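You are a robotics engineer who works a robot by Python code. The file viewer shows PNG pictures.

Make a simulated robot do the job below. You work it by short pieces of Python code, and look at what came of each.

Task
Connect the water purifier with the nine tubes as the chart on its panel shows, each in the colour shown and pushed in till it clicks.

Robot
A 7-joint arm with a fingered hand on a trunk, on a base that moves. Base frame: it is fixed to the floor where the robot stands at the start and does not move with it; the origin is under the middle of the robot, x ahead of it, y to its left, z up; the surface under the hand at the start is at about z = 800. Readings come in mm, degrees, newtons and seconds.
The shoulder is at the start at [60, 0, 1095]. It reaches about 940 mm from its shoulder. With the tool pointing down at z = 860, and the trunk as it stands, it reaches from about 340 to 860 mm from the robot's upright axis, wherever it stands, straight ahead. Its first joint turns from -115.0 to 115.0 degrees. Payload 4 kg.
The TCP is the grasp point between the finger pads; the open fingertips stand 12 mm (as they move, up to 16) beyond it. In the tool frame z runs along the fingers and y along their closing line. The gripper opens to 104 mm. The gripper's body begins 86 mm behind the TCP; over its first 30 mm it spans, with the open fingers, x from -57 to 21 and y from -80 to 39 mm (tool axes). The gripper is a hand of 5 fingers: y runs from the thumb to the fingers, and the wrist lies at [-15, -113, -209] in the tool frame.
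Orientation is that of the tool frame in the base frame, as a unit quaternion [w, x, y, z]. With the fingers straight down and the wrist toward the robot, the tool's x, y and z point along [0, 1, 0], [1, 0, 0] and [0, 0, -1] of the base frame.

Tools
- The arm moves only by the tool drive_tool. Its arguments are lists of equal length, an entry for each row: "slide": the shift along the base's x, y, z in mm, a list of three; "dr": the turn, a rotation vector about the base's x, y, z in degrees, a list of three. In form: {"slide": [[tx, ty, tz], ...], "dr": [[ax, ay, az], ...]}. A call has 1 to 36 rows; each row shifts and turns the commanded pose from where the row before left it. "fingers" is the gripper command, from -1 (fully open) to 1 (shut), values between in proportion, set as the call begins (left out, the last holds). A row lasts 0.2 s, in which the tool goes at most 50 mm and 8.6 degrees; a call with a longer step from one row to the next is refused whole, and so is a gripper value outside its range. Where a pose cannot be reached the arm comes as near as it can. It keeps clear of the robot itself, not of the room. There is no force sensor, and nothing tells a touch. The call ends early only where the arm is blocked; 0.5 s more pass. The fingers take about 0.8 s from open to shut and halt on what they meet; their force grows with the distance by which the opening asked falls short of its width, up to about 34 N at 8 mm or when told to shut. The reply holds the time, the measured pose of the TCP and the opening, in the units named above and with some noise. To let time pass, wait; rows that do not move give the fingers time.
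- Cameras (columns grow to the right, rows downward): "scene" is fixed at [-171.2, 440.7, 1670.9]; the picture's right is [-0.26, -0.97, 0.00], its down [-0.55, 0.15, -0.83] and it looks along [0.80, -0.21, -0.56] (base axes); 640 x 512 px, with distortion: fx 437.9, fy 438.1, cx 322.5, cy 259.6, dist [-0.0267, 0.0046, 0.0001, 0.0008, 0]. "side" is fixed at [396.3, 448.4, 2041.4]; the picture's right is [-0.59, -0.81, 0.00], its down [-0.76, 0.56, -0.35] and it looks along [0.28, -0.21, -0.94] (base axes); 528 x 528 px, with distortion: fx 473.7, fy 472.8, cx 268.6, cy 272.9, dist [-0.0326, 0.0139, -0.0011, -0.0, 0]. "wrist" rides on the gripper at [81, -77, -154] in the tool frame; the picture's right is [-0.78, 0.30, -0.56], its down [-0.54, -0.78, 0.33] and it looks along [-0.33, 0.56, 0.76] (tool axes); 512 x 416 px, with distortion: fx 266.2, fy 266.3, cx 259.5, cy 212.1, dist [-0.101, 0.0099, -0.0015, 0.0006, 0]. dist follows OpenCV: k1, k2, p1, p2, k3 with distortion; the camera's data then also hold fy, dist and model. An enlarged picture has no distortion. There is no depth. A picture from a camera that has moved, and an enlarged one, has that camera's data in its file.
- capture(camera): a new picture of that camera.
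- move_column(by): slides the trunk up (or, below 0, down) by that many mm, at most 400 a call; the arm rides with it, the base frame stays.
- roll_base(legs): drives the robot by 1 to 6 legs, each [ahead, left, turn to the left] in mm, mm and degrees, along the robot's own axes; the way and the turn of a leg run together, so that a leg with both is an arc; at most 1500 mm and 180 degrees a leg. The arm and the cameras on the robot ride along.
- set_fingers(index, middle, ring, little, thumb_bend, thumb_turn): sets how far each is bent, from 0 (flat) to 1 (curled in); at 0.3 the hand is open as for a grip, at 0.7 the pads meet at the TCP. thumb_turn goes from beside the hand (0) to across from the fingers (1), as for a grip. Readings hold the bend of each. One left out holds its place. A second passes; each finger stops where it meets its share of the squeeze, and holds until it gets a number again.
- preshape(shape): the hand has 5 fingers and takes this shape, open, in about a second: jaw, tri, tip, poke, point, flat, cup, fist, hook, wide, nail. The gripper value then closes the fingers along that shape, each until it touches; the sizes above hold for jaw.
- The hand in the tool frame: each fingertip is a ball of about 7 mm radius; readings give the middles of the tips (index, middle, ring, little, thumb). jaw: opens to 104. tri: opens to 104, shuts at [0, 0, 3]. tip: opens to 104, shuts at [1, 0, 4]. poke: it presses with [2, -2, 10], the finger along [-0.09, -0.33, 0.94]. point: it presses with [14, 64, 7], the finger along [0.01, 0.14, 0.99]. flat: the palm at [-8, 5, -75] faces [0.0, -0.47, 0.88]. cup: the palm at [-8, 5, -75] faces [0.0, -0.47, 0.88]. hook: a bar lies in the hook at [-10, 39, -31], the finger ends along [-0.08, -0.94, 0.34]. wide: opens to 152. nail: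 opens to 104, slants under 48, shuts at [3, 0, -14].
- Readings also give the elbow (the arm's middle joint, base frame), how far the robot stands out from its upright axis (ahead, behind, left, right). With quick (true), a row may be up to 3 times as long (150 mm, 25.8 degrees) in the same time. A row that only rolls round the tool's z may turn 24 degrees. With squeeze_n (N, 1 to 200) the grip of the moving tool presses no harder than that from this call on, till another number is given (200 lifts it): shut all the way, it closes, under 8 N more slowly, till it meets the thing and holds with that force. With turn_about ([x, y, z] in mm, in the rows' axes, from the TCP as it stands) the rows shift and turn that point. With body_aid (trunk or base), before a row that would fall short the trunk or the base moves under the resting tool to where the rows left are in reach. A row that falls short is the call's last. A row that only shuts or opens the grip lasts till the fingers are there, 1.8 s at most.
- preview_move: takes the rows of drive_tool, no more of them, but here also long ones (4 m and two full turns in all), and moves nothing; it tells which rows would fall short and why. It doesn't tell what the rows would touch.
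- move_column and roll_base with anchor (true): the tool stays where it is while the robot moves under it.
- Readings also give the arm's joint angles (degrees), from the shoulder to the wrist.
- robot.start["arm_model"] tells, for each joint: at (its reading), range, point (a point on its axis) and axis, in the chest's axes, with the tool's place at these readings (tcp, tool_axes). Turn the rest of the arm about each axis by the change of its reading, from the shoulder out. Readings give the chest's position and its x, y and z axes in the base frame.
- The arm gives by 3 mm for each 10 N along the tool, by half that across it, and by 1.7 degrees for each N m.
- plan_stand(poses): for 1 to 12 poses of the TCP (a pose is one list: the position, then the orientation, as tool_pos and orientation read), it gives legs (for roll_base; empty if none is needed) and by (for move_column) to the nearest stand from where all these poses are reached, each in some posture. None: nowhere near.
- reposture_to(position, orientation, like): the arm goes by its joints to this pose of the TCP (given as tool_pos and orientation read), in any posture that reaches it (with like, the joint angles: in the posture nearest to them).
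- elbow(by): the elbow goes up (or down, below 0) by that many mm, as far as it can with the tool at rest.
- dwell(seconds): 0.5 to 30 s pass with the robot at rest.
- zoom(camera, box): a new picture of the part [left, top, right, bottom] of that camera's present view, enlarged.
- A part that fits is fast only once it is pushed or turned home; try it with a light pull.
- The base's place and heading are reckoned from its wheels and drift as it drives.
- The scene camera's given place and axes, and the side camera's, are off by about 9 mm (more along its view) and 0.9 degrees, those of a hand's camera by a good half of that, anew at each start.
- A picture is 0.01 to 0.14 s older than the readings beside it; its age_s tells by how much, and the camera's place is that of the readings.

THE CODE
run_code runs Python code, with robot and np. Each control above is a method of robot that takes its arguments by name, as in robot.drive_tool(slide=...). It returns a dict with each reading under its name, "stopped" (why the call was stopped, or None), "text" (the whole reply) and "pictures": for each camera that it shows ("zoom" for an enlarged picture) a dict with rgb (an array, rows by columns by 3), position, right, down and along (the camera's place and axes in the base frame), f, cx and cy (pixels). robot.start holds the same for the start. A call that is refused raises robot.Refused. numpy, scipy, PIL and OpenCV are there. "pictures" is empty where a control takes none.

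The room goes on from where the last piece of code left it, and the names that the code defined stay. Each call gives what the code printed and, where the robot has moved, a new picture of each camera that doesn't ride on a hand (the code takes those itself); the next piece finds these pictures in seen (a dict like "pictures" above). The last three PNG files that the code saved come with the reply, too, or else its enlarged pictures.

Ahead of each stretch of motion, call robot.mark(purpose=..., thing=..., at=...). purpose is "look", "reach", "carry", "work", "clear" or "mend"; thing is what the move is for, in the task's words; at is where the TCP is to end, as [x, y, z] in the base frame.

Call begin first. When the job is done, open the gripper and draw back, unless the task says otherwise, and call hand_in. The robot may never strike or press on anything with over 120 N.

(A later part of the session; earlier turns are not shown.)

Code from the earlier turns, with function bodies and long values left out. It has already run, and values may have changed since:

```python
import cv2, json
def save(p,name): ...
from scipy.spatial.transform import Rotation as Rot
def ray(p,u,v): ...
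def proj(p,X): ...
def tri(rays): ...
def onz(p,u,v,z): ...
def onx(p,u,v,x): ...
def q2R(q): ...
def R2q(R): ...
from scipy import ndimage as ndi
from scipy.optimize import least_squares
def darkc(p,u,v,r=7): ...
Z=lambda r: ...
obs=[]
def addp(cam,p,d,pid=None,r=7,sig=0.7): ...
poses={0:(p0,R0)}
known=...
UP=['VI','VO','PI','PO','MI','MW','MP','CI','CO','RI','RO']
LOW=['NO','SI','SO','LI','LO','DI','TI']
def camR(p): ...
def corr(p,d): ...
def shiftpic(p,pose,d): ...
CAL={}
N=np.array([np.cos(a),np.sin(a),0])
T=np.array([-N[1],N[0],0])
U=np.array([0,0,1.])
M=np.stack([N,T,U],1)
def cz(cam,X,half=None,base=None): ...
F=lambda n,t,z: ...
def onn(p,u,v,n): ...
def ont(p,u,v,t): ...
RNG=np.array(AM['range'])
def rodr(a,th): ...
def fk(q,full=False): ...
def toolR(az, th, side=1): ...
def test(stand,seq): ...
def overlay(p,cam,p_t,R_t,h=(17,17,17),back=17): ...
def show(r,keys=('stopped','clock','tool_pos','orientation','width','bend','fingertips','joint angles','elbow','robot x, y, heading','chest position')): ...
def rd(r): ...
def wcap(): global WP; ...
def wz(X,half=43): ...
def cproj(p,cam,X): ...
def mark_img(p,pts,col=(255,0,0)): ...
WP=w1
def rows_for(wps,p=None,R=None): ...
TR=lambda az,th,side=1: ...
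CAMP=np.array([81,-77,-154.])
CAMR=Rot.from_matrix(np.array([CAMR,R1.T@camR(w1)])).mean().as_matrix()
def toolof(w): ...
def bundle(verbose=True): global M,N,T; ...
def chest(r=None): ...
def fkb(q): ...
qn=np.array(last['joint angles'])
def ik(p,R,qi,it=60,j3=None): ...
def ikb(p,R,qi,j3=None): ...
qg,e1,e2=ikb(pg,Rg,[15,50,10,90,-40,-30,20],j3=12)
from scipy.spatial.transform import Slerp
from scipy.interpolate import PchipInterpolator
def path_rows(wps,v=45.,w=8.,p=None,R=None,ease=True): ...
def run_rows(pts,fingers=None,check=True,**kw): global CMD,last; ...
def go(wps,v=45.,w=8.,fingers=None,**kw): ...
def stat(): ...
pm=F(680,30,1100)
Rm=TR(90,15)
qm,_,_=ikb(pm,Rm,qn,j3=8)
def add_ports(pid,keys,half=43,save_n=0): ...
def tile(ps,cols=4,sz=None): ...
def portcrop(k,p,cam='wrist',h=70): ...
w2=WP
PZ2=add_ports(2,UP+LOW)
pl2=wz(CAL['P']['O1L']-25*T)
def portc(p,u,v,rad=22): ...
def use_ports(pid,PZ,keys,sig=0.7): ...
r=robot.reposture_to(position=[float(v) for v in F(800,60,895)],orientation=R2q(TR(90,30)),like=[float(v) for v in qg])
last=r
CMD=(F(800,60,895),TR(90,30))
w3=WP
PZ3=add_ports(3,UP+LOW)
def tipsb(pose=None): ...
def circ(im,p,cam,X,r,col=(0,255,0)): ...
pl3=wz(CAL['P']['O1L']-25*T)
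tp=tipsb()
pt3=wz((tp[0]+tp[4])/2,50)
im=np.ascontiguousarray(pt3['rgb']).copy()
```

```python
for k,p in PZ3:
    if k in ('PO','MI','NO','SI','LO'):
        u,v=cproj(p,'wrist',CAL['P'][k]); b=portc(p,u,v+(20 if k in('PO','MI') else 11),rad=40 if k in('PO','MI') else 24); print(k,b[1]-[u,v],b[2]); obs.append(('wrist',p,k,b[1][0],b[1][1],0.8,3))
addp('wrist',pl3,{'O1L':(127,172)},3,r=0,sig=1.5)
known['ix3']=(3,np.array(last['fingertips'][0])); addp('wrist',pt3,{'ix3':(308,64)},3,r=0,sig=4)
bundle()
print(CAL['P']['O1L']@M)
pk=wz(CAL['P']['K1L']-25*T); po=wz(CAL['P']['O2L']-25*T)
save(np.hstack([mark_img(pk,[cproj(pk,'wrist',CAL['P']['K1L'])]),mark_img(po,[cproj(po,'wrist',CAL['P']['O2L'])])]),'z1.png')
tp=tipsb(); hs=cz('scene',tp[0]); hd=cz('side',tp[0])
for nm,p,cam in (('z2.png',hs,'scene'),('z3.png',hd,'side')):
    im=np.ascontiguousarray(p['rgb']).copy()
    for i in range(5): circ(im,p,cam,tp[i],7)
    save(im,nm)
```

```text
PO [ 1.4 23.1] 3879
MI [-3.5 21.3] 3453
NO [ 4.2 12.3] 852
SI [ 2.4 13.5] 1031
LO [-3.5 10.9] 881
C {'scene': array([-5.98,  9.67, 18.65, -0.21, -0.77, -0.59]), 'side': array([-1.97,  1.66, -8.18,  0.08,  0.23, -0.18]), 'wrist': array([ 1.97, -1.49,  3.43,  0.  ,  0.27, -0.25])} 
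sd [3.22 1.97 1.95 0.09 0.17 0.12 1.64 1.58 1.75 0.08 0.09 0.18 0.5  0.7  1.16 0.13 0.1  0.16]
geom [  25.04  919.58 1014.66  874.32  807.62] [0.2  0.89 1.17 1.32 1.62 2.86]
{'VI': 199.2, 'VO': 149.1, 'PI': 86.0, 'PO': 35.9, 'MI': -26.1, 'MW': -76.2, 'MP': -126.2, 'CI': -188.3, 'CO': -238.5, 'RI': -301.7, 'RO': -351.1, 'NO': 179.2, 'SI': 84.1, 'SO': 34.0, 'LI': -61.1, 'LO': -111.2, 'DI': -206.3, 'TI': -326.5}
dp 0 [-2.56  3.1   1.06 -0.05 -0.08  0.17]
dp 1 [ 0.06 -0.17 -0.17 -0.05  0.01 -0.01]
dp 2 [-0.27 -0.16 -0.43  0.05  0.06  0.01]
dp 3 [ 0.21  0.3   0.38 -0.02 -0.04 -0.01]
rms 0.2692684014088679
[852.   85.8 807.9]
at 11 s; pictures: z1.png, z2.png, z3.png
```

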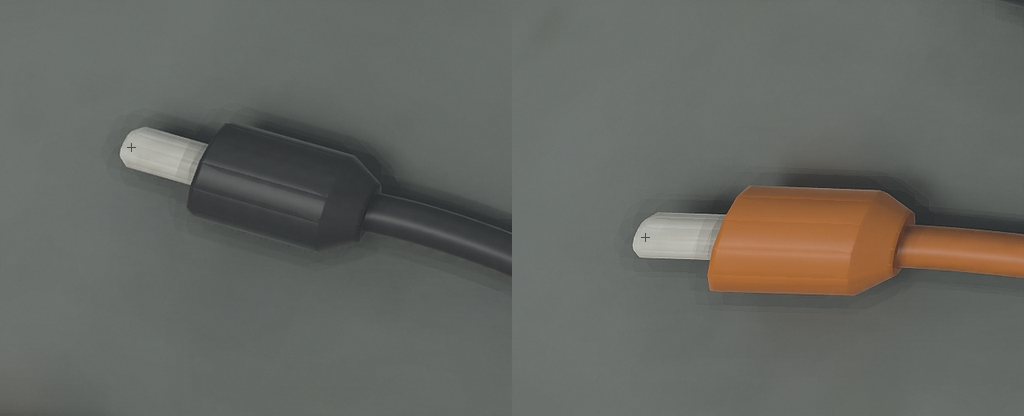

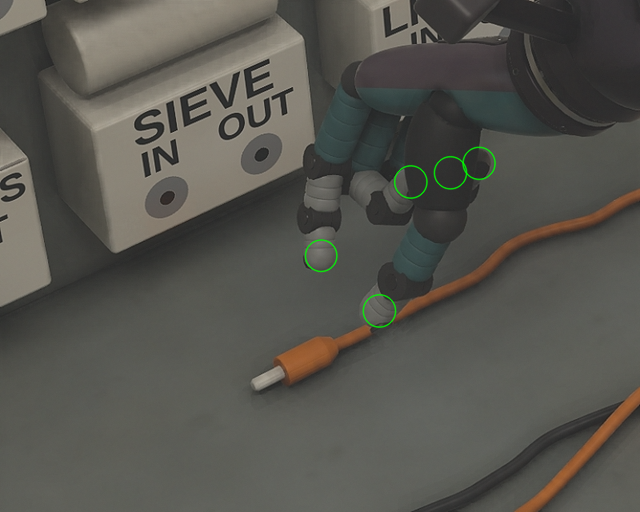

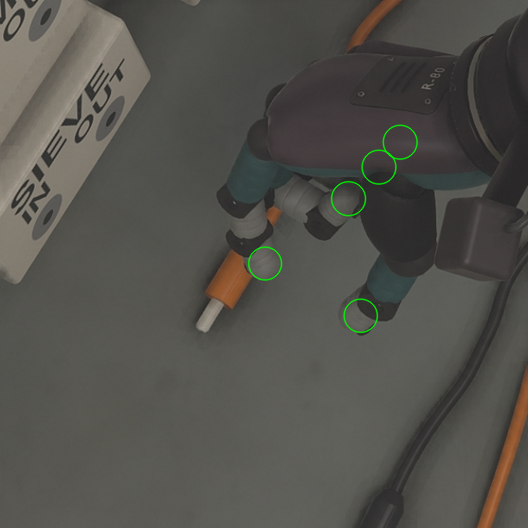

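```python
ZP=807.6
c3=corr(pl3,CAL['wrist'])
tipO=onz(c3,127,172,ZP); rearO=onz(c3,353,245,ZP); ax=(tipO-rearO)/np.linalg.norm(tipO-rearO)
print(tipO@M,rearO@M,np.linalg.norm(tipO-rearO),np.degrees(np.arctan2(ax@T,ax@N)))
PROF=[(0,2.0),(1.3,3.2),(15.3,3.2),(15.3,7.4),(39.5,7.4),(44.5,4.8)]
def basis(a):
    e1=np.cross(a,U if abs(a[2])<.9 else N); e1/=np.linalg.norm(e1); return e1,np.cross(a,e1)
def plug_polys(q,X,a):
    e1,e2=basis(a); th=np.linspace(0,2*np.pi,32,endpoint=False); C=np.outer(np.cos(th),e1)+np.outer(np.sin(th),e2)
    rings=[proj(q,X-a*s+r*C) for s,r in PROF]
    hull=lambda pts: cv2.convexHull(np.vstack(pts).astype(np.float32))[:,0]
    return hull(rings[:3]),hull(rings[3:])
def draw_plug(p,cam,X,a,im=None,col=(0,255,0)):
    im=np.ascontiguousarray(p['rgb']).copy() if im is None else im
    for h in plug_polys(corr(p,CAL[cam]),X,a): cv2.polylines(im,[(h*16).astype(np.int32)],True,col,1,cv2.LINE_AA,4)
    return im
save(cv2.resize(draw_plug(pl3,'wrist',tipO,ax),None,fx=2,fy=2),'z1.png')
ck=corr(po,CAL['wrist']); t2=onz(ck,643-512,236,ZP); r2=onz(ck,904-512,244,ZP)
save(cv2.resize(draw_plug(po,'wrist',t2,(t2-r2)/np.linalg.norm(t2-r2)),None,fx=2,fy=2),'z2.png')
```

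```text
[851.6  85.7 807.6] [851.9  42.5 807.6] 43.203888826789466 90.32028497120035
at 11 s; pictures: z1.png, z2.png
```

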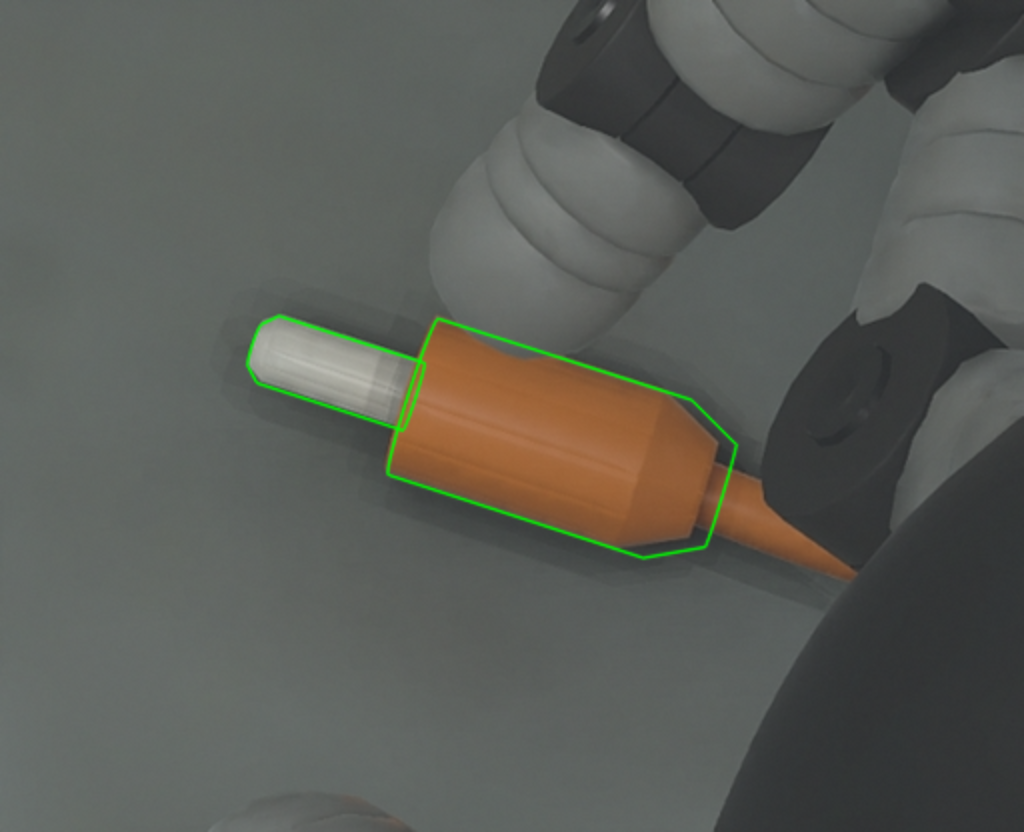

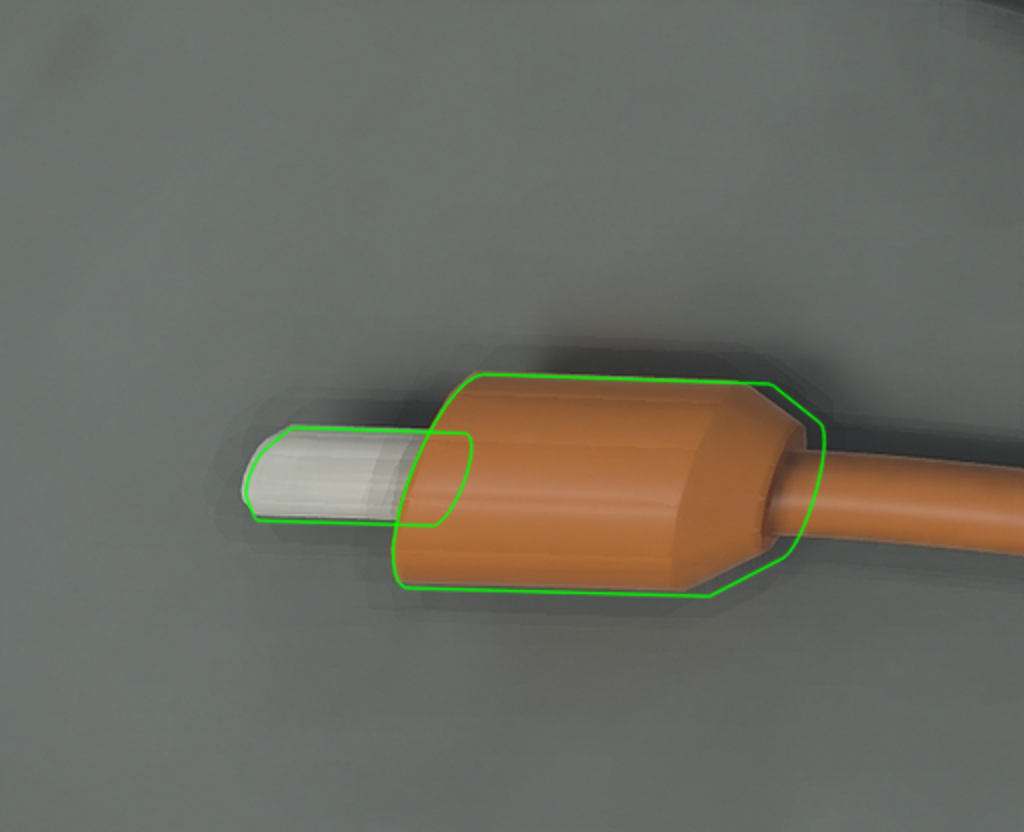

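```python
PROF=[(0,2.0),(1.3,3.15),(15.1,3.15),(15.1,7.3),(37.5,7.3),(43,4.5)]
PINCH=np.array([-0.3,0,3.5]); GS=28.5
def azof(a): return float(np.degrees(np.arctan2(a@T,a@N)))
def grasp_pose(tip,a,th=30,roll=0,dz=1.0):
    R=Rot.from_rotvec(np.radians(roll)*a).as_matrix()@TR(azof(a),th)
    g=tip-a*GS; g=np.array([g[0],g[1],ZP+dz]); return g-R@PINCH,R
gp,gR=grasp_pose(tipO,ax)
robot.mark(purpose='reach',thing='orange tube, first end',at=[float(v) for v in gp])
go([(gp+[0,0,28]-3*N,gR),(gp,gR)],v=25); stat()
def views(X,half=43):
    a=wz(X,half); b=cz('scene',X); c=cz('side',X); return [(a,'wrist'),(b,'scene'),(c,'side')]
def sheet(ims,name='z1.png',h=512):
    ims=[cv2.resize(np.asarray(i),(int(i.shape[1]*h/i.shape[0]),h),interpolation=cv2.INTER_CUBIC) for i in ims]; save(np.hstack(ims),name)
V=views(tipO-25*ax)
sheet([draw_plug(p,c,tipO,ax) for p,c in V])
```

```text
t 12.7 cmd [851.8  55.7 811.8] read [851.3  55.  812.9] cam [853.8  55.8 813.5] dR read/cam [0.  0.2 0.2] [ 0.2 -0.   0.2]
 w 29.9 tips [-0.5, 22.4, 3.9] [-0.1, -24.4, 2.9] q [14.9, 78.4, 12.3, 72.6, -82.7, -22.1, 82.2]
at 13 s; pictures: scene, side, z1.png
```

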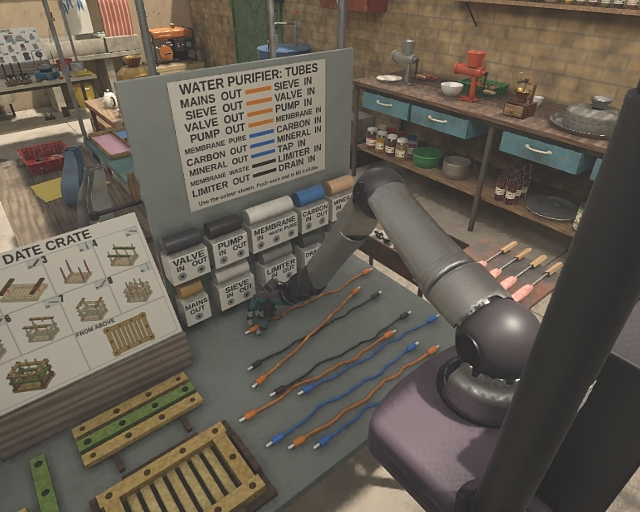

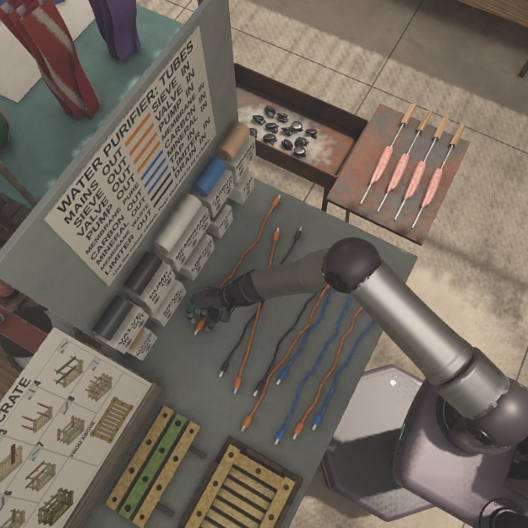

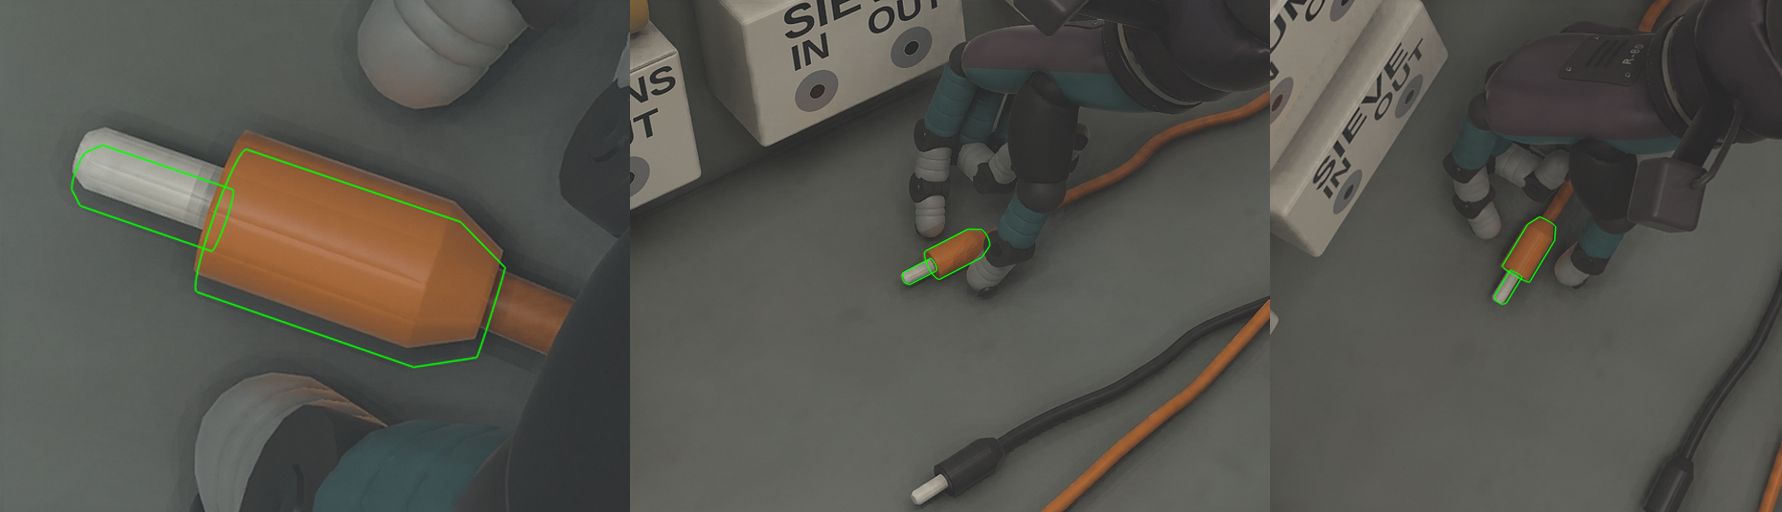

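```python
def grip(f,**kw):
    global last
    last=robot.drive_tool(slide=[[0,0,0]],dr=[[0,0,0]],fingers=f,**kw); return last
grip(1.0); stat(); print(last['bend'])
robot.mark(purpose='carry',thing='orange tube, first end to SIEVE IN',at=[float(v) for v in F(905,84,877)])
go([(CMD[0]+[0,0,45]-15*N,CMD[1])],v=20); stat()
AT=np.array([np.cos(np.radians(30)),0,np.sin(np.radians(30))]); TIPT=PINCH+GS*AT
p,R=toolof(WP); X=p+R@TIPT; a=R@AT
V=views(X-22*a); sheet([draw_plug(p_,c,X,a) for p_,c in V])
```

```text
t 14.0 cmd [851.8  55.7 811.8] read [852.6  56.4 812.7] cam [851.2  55.5 812.6] dR read/cam [0.  0.2 0.2] [0.1 0.1 0.1]
 w 10.0 tips [1.8, 9.9, 3.8] [1.6, -11.6, 1.4] q [14.8, 78.5, 12.3, 72.5, -82.5, -22.0, 82.0]
[0.68, 0.95, 0.97, 0.98, 0.66, 1.0]
t 15.6 cmd [836.8  55.7 856.8] read [836.3  56.6 856.5] cam [837.9  54.8 855.1] dR read/cam [0.1 0.1 0.2] [-0.1  0.   0. ]
 w 8.7 tips [0.5, 9.6, 4.0] [0.5, -13.0, 3.1] q [16.0, 70.8, 12.8, 80.8, -80.5, -21.8, 80.4]
at 16 s; pictures: scene, side, z1.png
```

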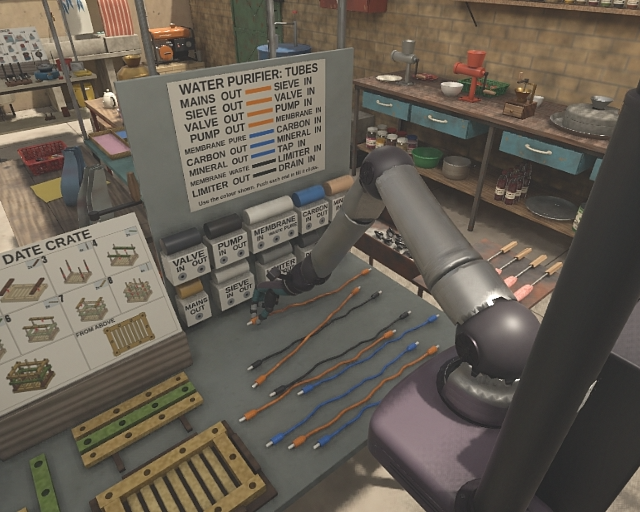

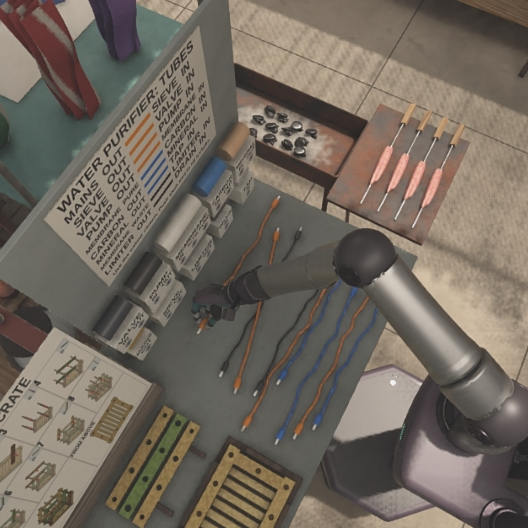

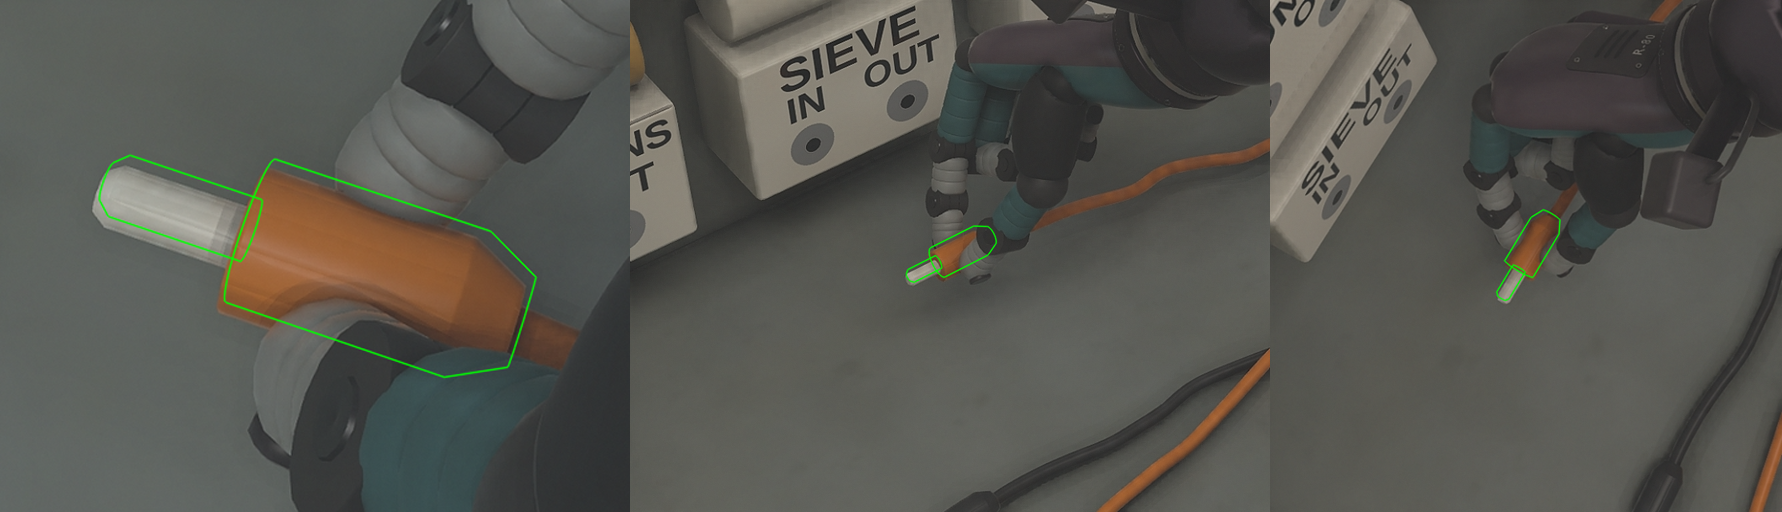

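```python
go([(F(815,50,960),TR(35,30)),(F(820,50,1080),TR(0,30)),(F(815,50,1180),TR(0,30))],v=30,w=8); stat()
def tv(cam='side',box=None):
    return Z(robot.zoom(camera=cam,box=box or {'side':[110,140,430,460],'scene':[150,150,500,430]}[cam]))
A=tv('side');B=tv('scene'); sheet([A['rgb'],B['rgb'],WP['rgb']],h=640)
```

```text
t 19.4 cmd [ 815.   50. 1180.] read [ 816.4   50.8 1181. ] cam [ 817.5   50.5 1180.3] dR read/cam [ 0.1  0.  -0. ] [ 0.1  0.4 -0.4]
 w 0.0 tips [4.5, -8.1, 0.0] [-6.5, 2.4, 0.9] q [-63.4, 65.0, -86.2, 84.7, 33.0, 53.4, 91.0]
at 19 s; pictures: scene, side
```

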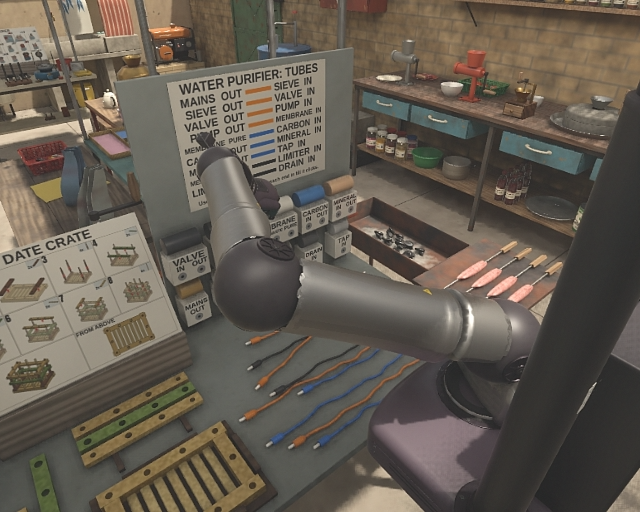

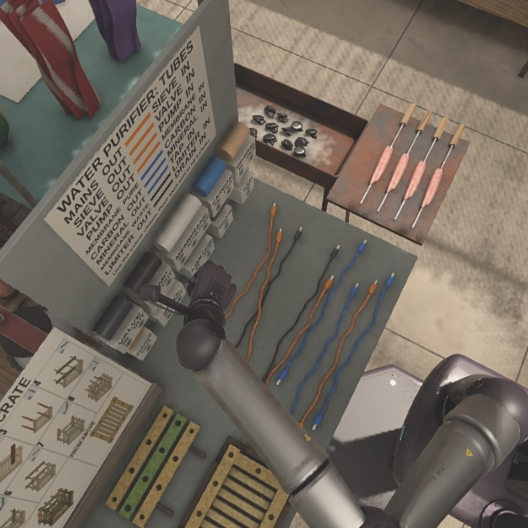

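```python
print(last['text'])
sheet([A['rgb'],B['rgb'],WP['rgb']],'z2.png',h=640)
```

```text
clock: 19.4
tool_pos: [718.2, 391.5, 1181.0]
orientation: [-0.057, 0.943, 0.209, 0.252]
width: 0.0
shape: tip
bend: [0.74, 0.94, 0.95, 0.96, 0.7, 1.0]
fingertips: [[4.5, -8.1, 0.0], [-9.2, -3.5, -48.2], [-25.2, -6.7, -55.7], [-35.9, -8.2, -62.5], [-6.5, 2.4, 0.9]]
joint angles: [-63.4, 65.0, -86.2, 84.7, 33.0, 53.4, 91.0]
elbow: [214.5, 414.5, 1362.1]
joints allow a turn about the tool's z of: [100.0, -360.0]
trunk travel left (down, up): [-795.0, 195.0]
robot x, y, heading: [149.1, 69.6, 24.7]
stands out: [663.0, 276.0, 365.0, 276.0]
chest position: [150.8, 73.6, 1216.2]
chest axes: [[0.9082, 0.4184, -0.0015], [-0.4184, 0.9082, -0.0018], [0.0006, 0.0022, 1.0]]
at 19 s; pictures: none, as the robot has not moved
```

```python
A=tv('side',[150,190,330,370]); wcap()
sheet([A['rgb'],cv2.resize(WP['rgb'],None,fx=2,fy=2)],'z1.png',h=800)
```

```text
at 19 s; pictures: z1.png
```

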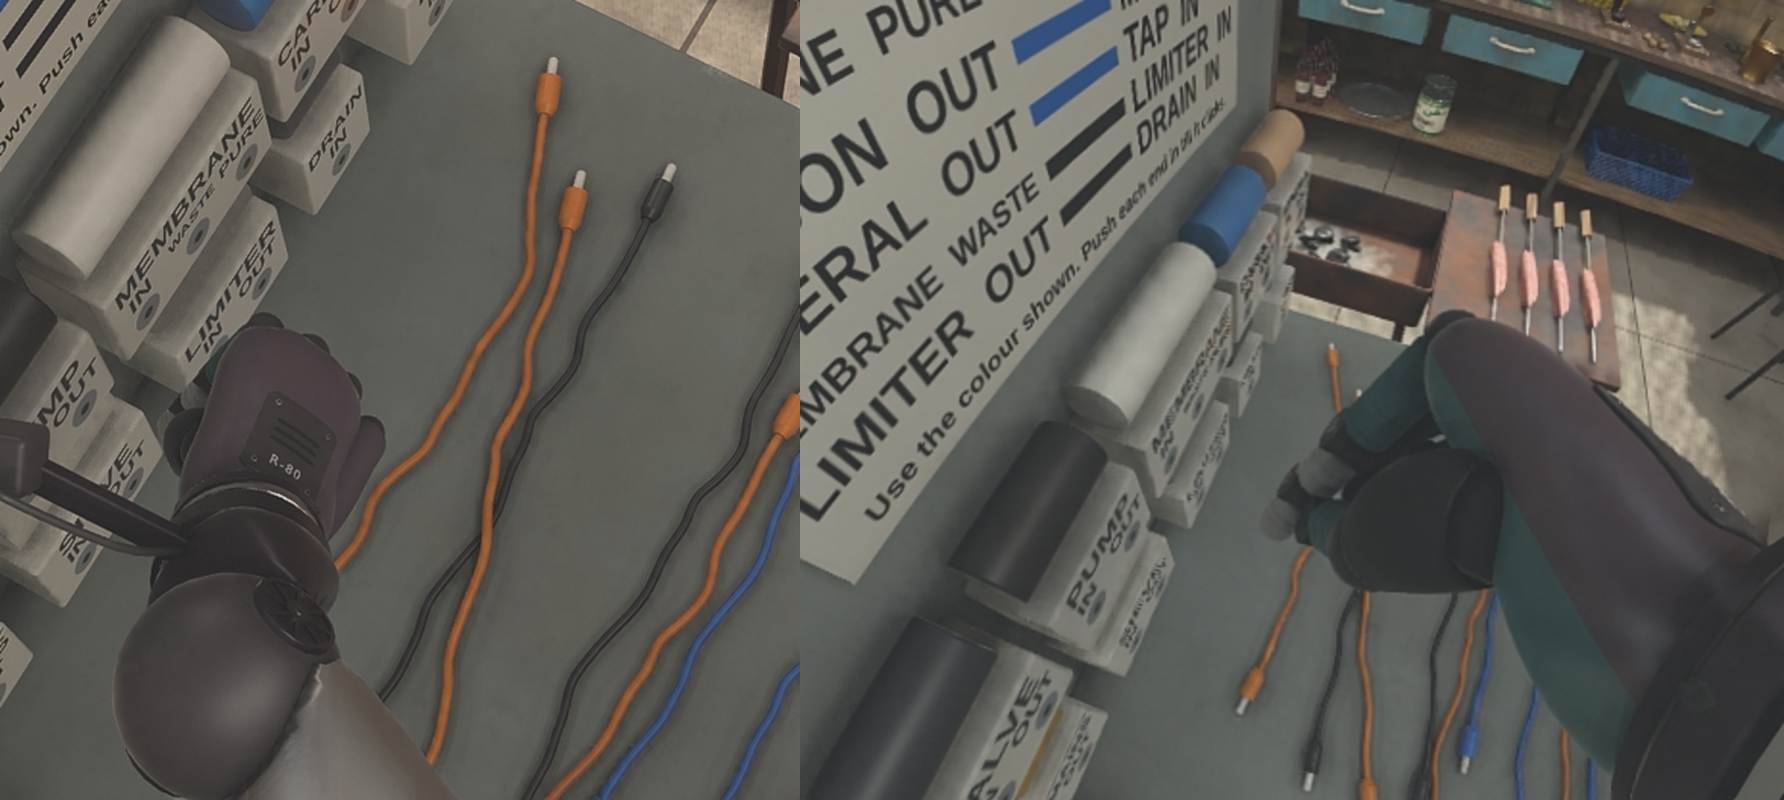

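```python
def track(q,pts,p=None,R=None,h=0.,Wt=np.ones(7),sub=3):
    c,Rc=chest(); c=c+[0,0,h]; out=[]
    q=np.array(q,float)
    pp,RR=fk(q); pp=c+Rc@pp; RR=Rc@RR
    for P_,R_ in pts:
        rv=Rot.from_matrix(R_@RR.T).as_rotvec()
        for s in range(1,sub+1):
            p=Rc.T@(pp+(P_-pp)*s/sub-c); R=Rc.T@Rot.from_rotvec(rv*s/sub).as_matrix()@RR
            for it in range(3):
                p1,R1,ps,axs=fk(q,True)
                e=np.r_[(p-p1)/300,Rot.from_matrix(R@R1.T).as_rotvec()]
                J=np.concatenate([np.cross(axs,p1-ps).T/300,axs.T])*Wt
                q=np.clip(q+np.degrees(Wt*(J.T@np.linalg.solve(J@J.T+1e-4*np.eye(6),e))),RNG[:,0],RNG[:,1])
        pp,RR=P_,R_; out.append(q.copy())
    return np.array(out)
qs=[16.0,70.8,12.8,80.8,-80.5,-21.8,80.4]
pts=path_rows([(F(815,50,960),TR(35,30)),(F(820,50,1080),TR(0,30)),(F(815,50,1180),TR(0,30))],30,8,p=F(836.8,55.7,856.8),R=TR(90,30))
print(track(qs,pts).round())
A=tv('side',[230,190,320,280]); cA=corr(A,CAL['side']); save(A,'z1.png')
pz=wz(F(815,50,808)); save(pz,'z2.png')
```

```text
[[ 15.  70.  13.  83. -68. -20.  72.]
 [ 10.  66.   7.  89. -46. -22.  62.]
 [  3.  63.   1.  93. -30. -24.  59.]
 [ -4.  60.  -5.  97. -17. -24.  59.]
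 [-11.  57. -11. 100.  -4. -23.  59.]
 [-20.  56. -18. 102.   8. -19.  59.]
 [-29.  55. -26. 102.  20. -14.  60.]
 [-40.  57. -38. 101.  32.  -6.  62.]
 [-51.  62. -52. 100.  39.   6.  68.]
 [-58.  67. -64.  97.  41.  19.  78.]
 [-61.  71. -72.  93.  40.  32.  87.]
 [-62.  73. -78.  88.  37.  43.  95.]
 [-62.  71. -80.  87.  36.  46.  94.]
 [-63.  68. -82.  87.  34.  49.  93.]
 [-63.  66. -84.  86.  33.  51.  92.]
 [-64.  65. -85.  85.  32.  53.  92.]]
at 19 s; pictures: z1.png, z2.png
```

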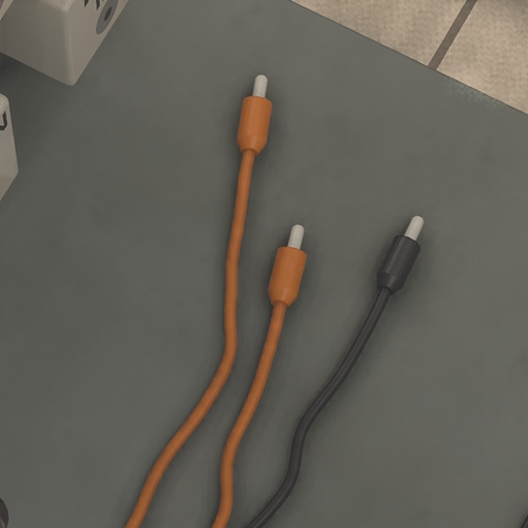

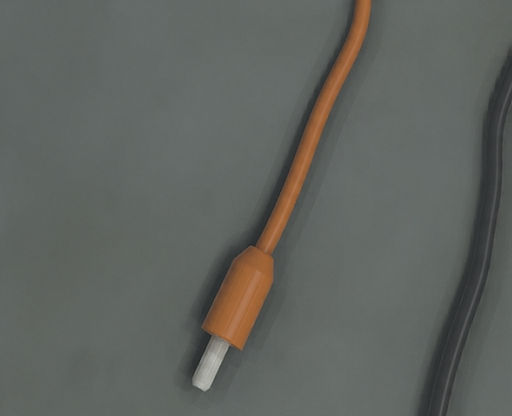

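```python
def contour_samples(q,X,a,step=5):
    pin,slv=plug_polys(q,X,a); out=[]
    for k,(h,other) in enumerate(((pin,slv),(slv,pin))):
        c=h.mean(0); 
        seg=np.roll(h,-1,0)-h; L=np.linalg.norm(seg,axis=1); cum=np.r_[0,np.cumsum(L)]
        n=int(np.clip(cum[-1]/step,24,90))
        for s in np.linspace(0,cum[-1],n,endpoint=False):
            i=min(np.searchsorted(cum,s,side='right')-1,len(h)-1); p=h[i]+seg[i]*(s-cum[i])/max(L[i],1e-6)
            nn=np.array([seg[i][1],-seg[i][0]])/max(L[i],1e-6)
            if nn@(p-c)<0: nn=-nn
            if k==0 and cv2.pointPolygonTest(slv,(float(p[0]),float(p[1])),True)>-2: continue
            out.append((k,p,nn))
    return out
def feat(p,colour):
    key='_f'+colour
    if key not in p:
        im=ndi.gaussian_filter(p['rgb'].astype(float),(0.7,0.7,0)); r,g,b=im[...,0],im[...,1],im[...,2]; L=im.mean(2)
        sat=np.abs(r-b)/(L+10)
        s={'o':(r-b)/(L+10)*100,'b':(b-r)/(L+10)*100,'k':-np.log(L+10)*110+np.clip((b-r)/(L+10),-.15,.1)*150}[colour]
        p[key]=(np.log(L+10)*100-np.clip(sat-0.2,0,1)*60,s)
    return p[key]
def fit_plug(V,X,a,colour,table=False,prior=(3,8),ranges=(3.,1.8,1.0,0.7),qs=None,zfix=None):
    X0=np.array(X,float); a0=np.array(a,float); e1,e2=basis(a0)
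    qs=qs or [corr(p,CAL[c]) for p,c in V]
    def pose(x):
        aa=a0+np.radians(x[3])*e1+np.radians(x[4])*e2; aa/=np.linalg.norm(aa)
        return X0-25*a0+x[:3]+25*aa,aa
    x=np.zeros(5); info=[]
    for rg in ranges:
        Xc,ac=pose(x); ms=[]; info=[]
        for (p,c),q in zip(V,qs):
            sc=q['f']/((Xc-q['position'])@q['along']); Lp=max(rg*sc,2.5); ts=np.arange(-Lp,Lp+.01,.5); fs=feat(p,colour); m=[]
            cs=contour_samples(q,Xc,ac)
            for k,pt,nn in cs:
                if not(3<pt[0]<p['rgb'].shape[1]-3 and 3<pt[1]<p['rgb'].shape[0]-3): continue
                pp=pt+np.outer(ts,nn)
                g=(ndi.map_coordinates(fs[k],(pp-nn)[:,::-1].T,order=1,mode='nearest')-ndi.map_coordinates(fs[k],(pp+nn)[:,::-1].T,order=1,mode='nearest'))
                j=np.argmax(g*np.exp(-.25*(ts/Lp)**2))
                if g[j]>7 and 0<j<len(ts)-1: m.append((k,pp[j],nn,min(g[j]/20,1)))
            ms.append((q,m,sc)); info.append((len(m),len(cs)))
        def res(xx):
            Xc,ac=pose(xx); r=[]
            for q,m,sc in ms:
                if not m: continue
                hs=plug_polys(q,Xc,ac); K=np.array([z[0] for z in m]); Pm=np.array([z[1] for z in m]); Nn=np.array([z[2] for z in m]); w=np.array([z[3] for z in m])
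                sup=np.where(K==0,(Nn@hs[0].T.astype(float)).max(1),(Nn@hs[1].T.astype(float)).max(1))
                r+=list(w*(sup-(Nn*Pm).sum(1))/max(0.8,0.15*sc))
            r+=list(xx[:3]/prior[0])+list(xx[3:]/prior[1])
            if table: r+=list(np.full(40,((Xc-25*ac)[2]-ZP)/0.5))+list(np.full(40,np.degrees(ac[2])/1.0))
            return np.array(r)
        x=least_squares(res,x,loss='cauchy',f_scale=max(1,1.5*rg),diff_step=None,jac=lambda z: np.stack([(res(z+0.05*e)-res(z-0.05*e))/0.1 for e in np.eye(5)],1),max_nfev=15).x
    return (*pose(x),info)
def init_on_table(p,cam,tip_uv,rear_uv):
    q=corr(p,CAL[cam]); t_=onz(q,*tip_uv,ZP); r_=onz(q,*rear_uv,ZP); return t_,(t_-r_)/np.linalg.norm(t_-r_)
XL,aL=init_on_table(pz,'wrist',(200,387),(263,252)); XL,aL,inf=fit_plug([(pz,'wrist')],XL,aL,'o',table=True); print(XL@M,azof(aL),inf)
XR,aR=init_on_table(A,'side',(261,76),(251,151)); XR,aR,inf=fit_plug([(A,'side')],XR,aR,'o',table=True); print(XR@M,azof(aR),inf)
sheet([draw_plug(pz,'wrist',XL,aL),draw_plug(A,'side',XR,aR)],h=700)
for h in (0,50,90):
    c,Rc=chest()
    q,_,_=ik(Rc.T@(F(815,40,812)-c-[0,0,h]),Rc.T@TR(90,30),[15,70,10,80,-70,-25,70],j3=20); print('h',h,q.round())
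    cur=(F(815,40,812),TR(90,30))
    for wps in ([(F(790,50,860),TR(70,30)),(F(780,110,880),TR(10,30)),(F(860,179,878),TR(0,30)),(F(905,179,878),TR(0,30))],
                [(F(820,150,920),TR(0,30)),(F(770,-170,880),TR(-80,30)),(F(770,-170,812),TR(-80,30))],
                [(F(770,-150,870),TR(-60,30)),(F(800,60,880),TR(0,30)),(F(905,84,878),TR(0,30))],
                [(F(820,80,920),TR(0,30)),(F(690,140,880),TR(90,30)),(F(690,140,812),TR(100,30))],
                [(F(700,140,880),TR(70,30)),(F(800,190,1018),TR(0,30)),(F(905,199,1018),TR(0,30))]):
        pts=path_rows(wps,30,8,*cur); Q=track(q,pts,h=h); q=Q[-1]; cur=wps[-1]; print('  ',q.round(),'min|J6|',np.abs(Q[:,5]).min().round())
```

```text
[815.2 106.8 807.6] 81.56150059295652 [(75, 76)]
[ 854.8 -364.9  807.6] -69.48576378693356 [(43, 45)]
h 0 [ 23.  78.  20.  81. -75. -19.  65.]
   [-28.  83.  -1.  42. 127. -62. -22.] min|J6| 20.0
   [  1.  95.  -7.  30. 156. -90.   5.] min|J6| 54.0
   [-22.  77.  -6.  57. 125. -50. -20.] min|J6| 40.0
   [ -0.  70.   1. 103. -48. -41.  51.] min|J6| 19.0
   [-33.  69.  -9.  47. 138. -67. -32.] min|J6| 20.0
h 50 [ 23.  85.  20.  74. -75. -20.  62.]
   [-24.  91.  11.  35. 114. -65. -20.] min|J6| 21.0
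   [  4. 107.   6.  14. 142. -95.   5.] min|J6| 59.0
   [-17.  84.   6.  51. 111. -54. -15.] min|J6| 47.0
   [  2.  79.   3.  96. -47. -41.  46.] min|J6| 33.0
   [-27.  74.   6.  46. 123. -69. -25.] min|J6| 34.0
h 90 [ 23.  92.  20.  68. -76. -20.  62.]
   [-23.  99.  20.  27. 104. -67. -20.] min|J6| 21.0
   [  -0.  124.   23.    2.  126. -103.   -4.] min|J6| 62.0
   [-12.  92.  19.  45.  96. -59. -13.] min|J6| 56.0
   [  9.  86.  11.  91. -48. -36.  37.] min|J6| 36.0
   [-21.  80.  22.  43. 106. -73. -21.] min|J6| 38.0
at 19 s; pictures: z1.png
```

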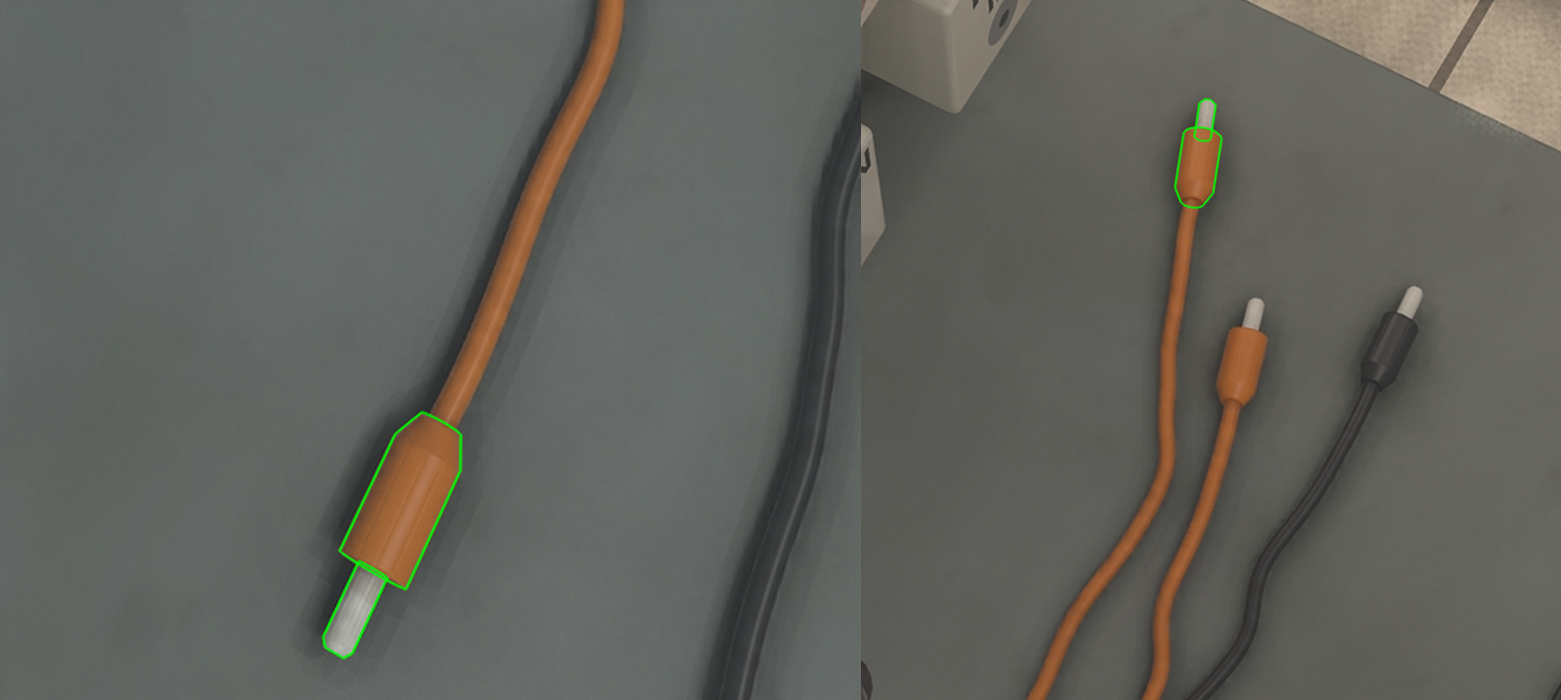

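```python
pw=V[0][0]; pV,RV=toolof(pw); 
pavg=(F(836.8,55.7,856.8)+F(836.3,56.6,856.5)+pV)/3
qs_=[corr(pw,CAL['wrist']),corr(V[1][0],CAL['scene']),corr(V[2][0],CAL['side'])]; qs_[0]['position']=qs_[0]['position']+pavg-pV
Xh,ah,inf=fit_plug(V,pavg+RV@TIPT,RV@AT,'o',qs=qs_); print(inf)
print('tip tool',RV.T@(Xh-pavg),'axis',np.round(RV.T@ah,3)*100,'centre',RV.T@(Xh-GS*ah-pavg), 'pitch',np.degrees(np.arcsin(ah[2])))
ims=[]
for (p,c),q in zip(V,qs_):
    im=np.ascontiguousarray(p['rgb']).copy()
    u,v=proj(q,Xh-25*ah); s=1 if c=='wrist' else 3
    h=[256,100,100][len(ims)]
    big=cv2.resize(im,None,fx=s,fy=s,interpolation=cv2.INTER_CUBIC)
    for hh in plug_polys(q,Xh,ah): cv2.polylines(big,[(((hh+.5)*s-.5)*16).astype(np.int32)],True,(0,255,0),1,cv2.LINE_AA,4)
    ims.append(big if c=='wrist' else big[int((v-h)*s):int((v+h)*s),int((u-h)*s):int((u+h)*s)])
sheet(ims,h=600)
gp,gR=grasp_pose(XL,aL)
wps=[(F(820,50,1080),TR(0,30)),(F(815,50,960),TR(35,30)),(gp+[0,0,55]-8*N,gR)]
print(track(last['joint angles'],path_rows(wps,40,8)).round())
```

```text
[(116, 144), (36, 52), (44, 55)]
tip tool [24.1 -0.5 19.4] axis [87.2 -0.4 48.9] centre [-0.8 -0.4  5.4] pitch 0.6724908339266775
[[-63.  67. -85.  86.  34.  51.  92.]
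 [-63.  70. -82.  87.  36.  48.  93.]
 [-62.  73. -79.  88.  38.  45.  95.]
 [-62.  72. -73.  92.  41.  34.  87.]
 [-59.  69. -65.  96.  43.  21.  77.]
 [-52.  63. -54.  99.  44.   8.  66.]
 [-41.  57. -39. 101.  38.  -5.  57.]
 [-28.  54. -25. 102.  27. -14.  54.]
 [-18.  55. -15. 102.  14. -20.  53.]
 [-10.  57.  -8. 101.   2. -23.  52.]
 [ -4.  59.  -3. 100. -10. -25.  52.]
 [  2.  61.   2.  98. -22. -26.  52.]
 [  8.  64.   7.  95. -35. -25.  53.]
 [ 11.  65.  10.  93. -42. -23.  54.]]
at 19 s; pictures: z1.png
```

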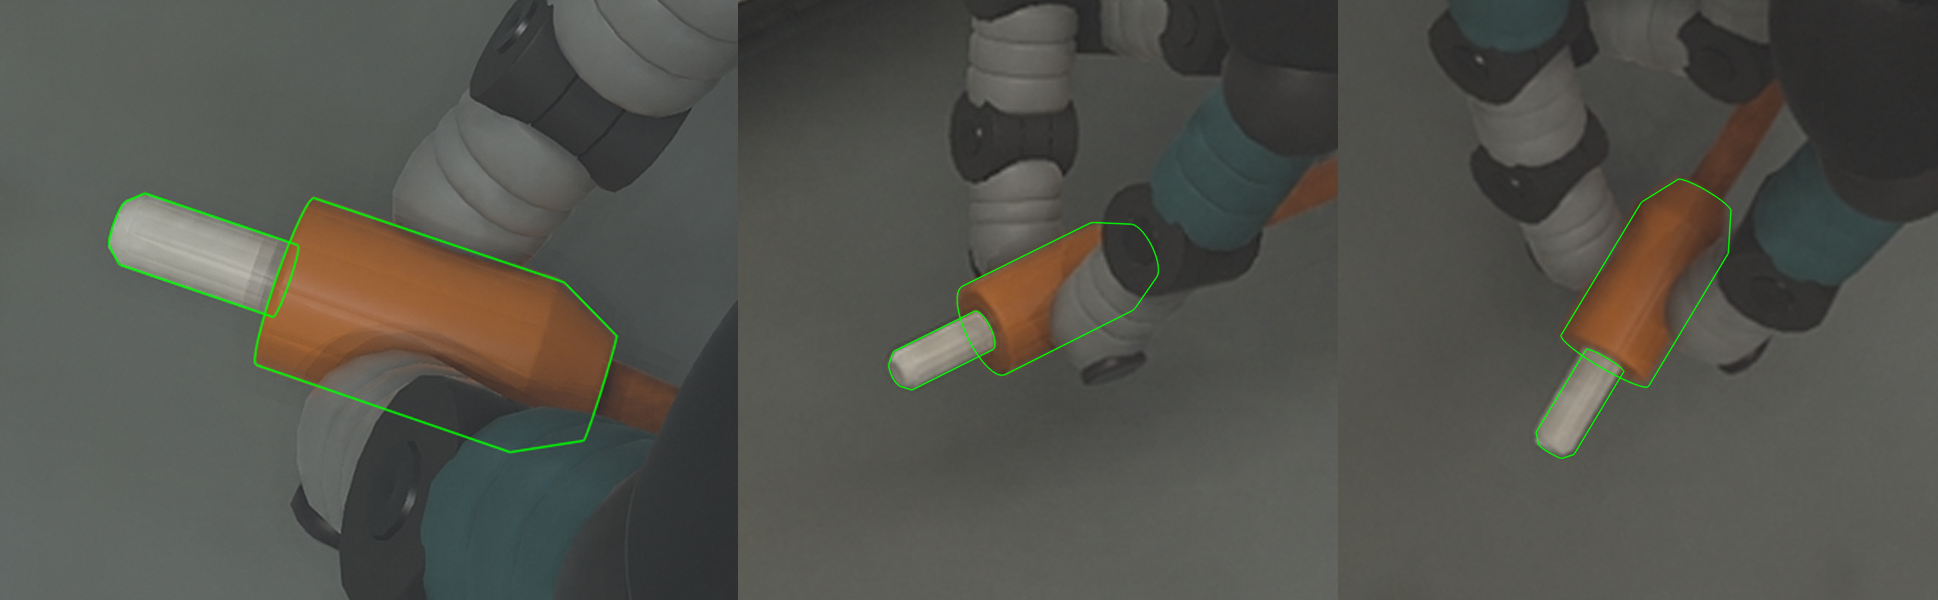

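```python
gp,gR=grasp_pose(XL,aL,roll=3,dz=-0.5)
robot.mark(purpose='mend',thing='dropped orange tube, first end',at=[float(v) for v in gp])
go([(F(820,50,1080),TR(0,30)),(F(815,50,960),TR(35,30)),(gp+[0,0,45]-5*N,gR)],v=40,fingers=0.4); stat()
def best_pose():
    """tool pose averaged over command, reading and camera data"""
    pc,Rc=toolof(WP); pr,Rr=rd(last)
    return (CMD[0]+pc+pr)/3, Rot.from_matrix(np.array([CMD[1],Rc,Rr])).mean().as_matrix()
def wq(p,pose=None):
    """corrected wrist camera for picture p at the averaged tool pose"""
    pt,Rt=pose or best_pose(); q=dict(p); q['position']=pt+Rt@CAMP; q['right'],q['down'],q['along']=(Rt@CAMR).T
    return corr(q,CAL['wrist'])
def draw_q(p,q,X,a,s=1,crop=None,pts=()):
    im=np.ascontiguousarray(cv2.resize(p['rgb'],None,fx=s,fy=s,interpolation=cv2.INTER_CUBIC))
    if X is not None:
        for hh in plug_polys(q,X,a): cv2.polylines(im,[(((hh+.5)*s-.5)*16).astype(np.int32)],True,(0,255,0),1,cv2.LINE_AA,4)
    for Y in pts:
        u,v=(proj(q,Y)+.5)*s-.5
        if abs(u)<5000 and abs(v)<5000: cv2.drawMarker(im,(int(round(u)),int(round(v))),(255,0,0),cv2.MARKER_CROSS,11,1)
    if crop is not None:
        c,h=crop; u,v=proj(q,c); im=np.pad(im,((h*s,h*s),(h*s,h*s),(0,0))); u=int(np.clip(u,0,p['rgb'].shape[1])*s); v=int(np.clip(v,0,p['rgb'].shape[0])*s); im=im[v:v+2*h*s,u:u+2*h*s]
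    return im
pz=wz(XL-22*aL); q_=wq(pz); X2,a2,inf=fit_plug([(pz,'wrist')],XL,aL,'o',table=True,qs=[q_]); print(X2@M,azof(a2),inf)
sheet([draw_q(pz,q_,X2,a2),WP['rgb']])
```

```text
t 22.9 cmd [806.   77.1 855.3] read [807.1  75.1 856.9] cam [808.4  75.3 857.1] dR read/cam [0.1 0.1 0.2] [0.1 0.1 0. ]
 w 32.0 tips [-0.3, 22.5, 3.6] [-0.3, -24.1, 3.4] q [17.8, 68.2, 19.4, 90.6, -42.7, -15.5, 47.9]
[816.1 106.9 807.6] 81.90918598956965 [(132, 134)]
at 23 s; pictures: scene, side, z1.png
```

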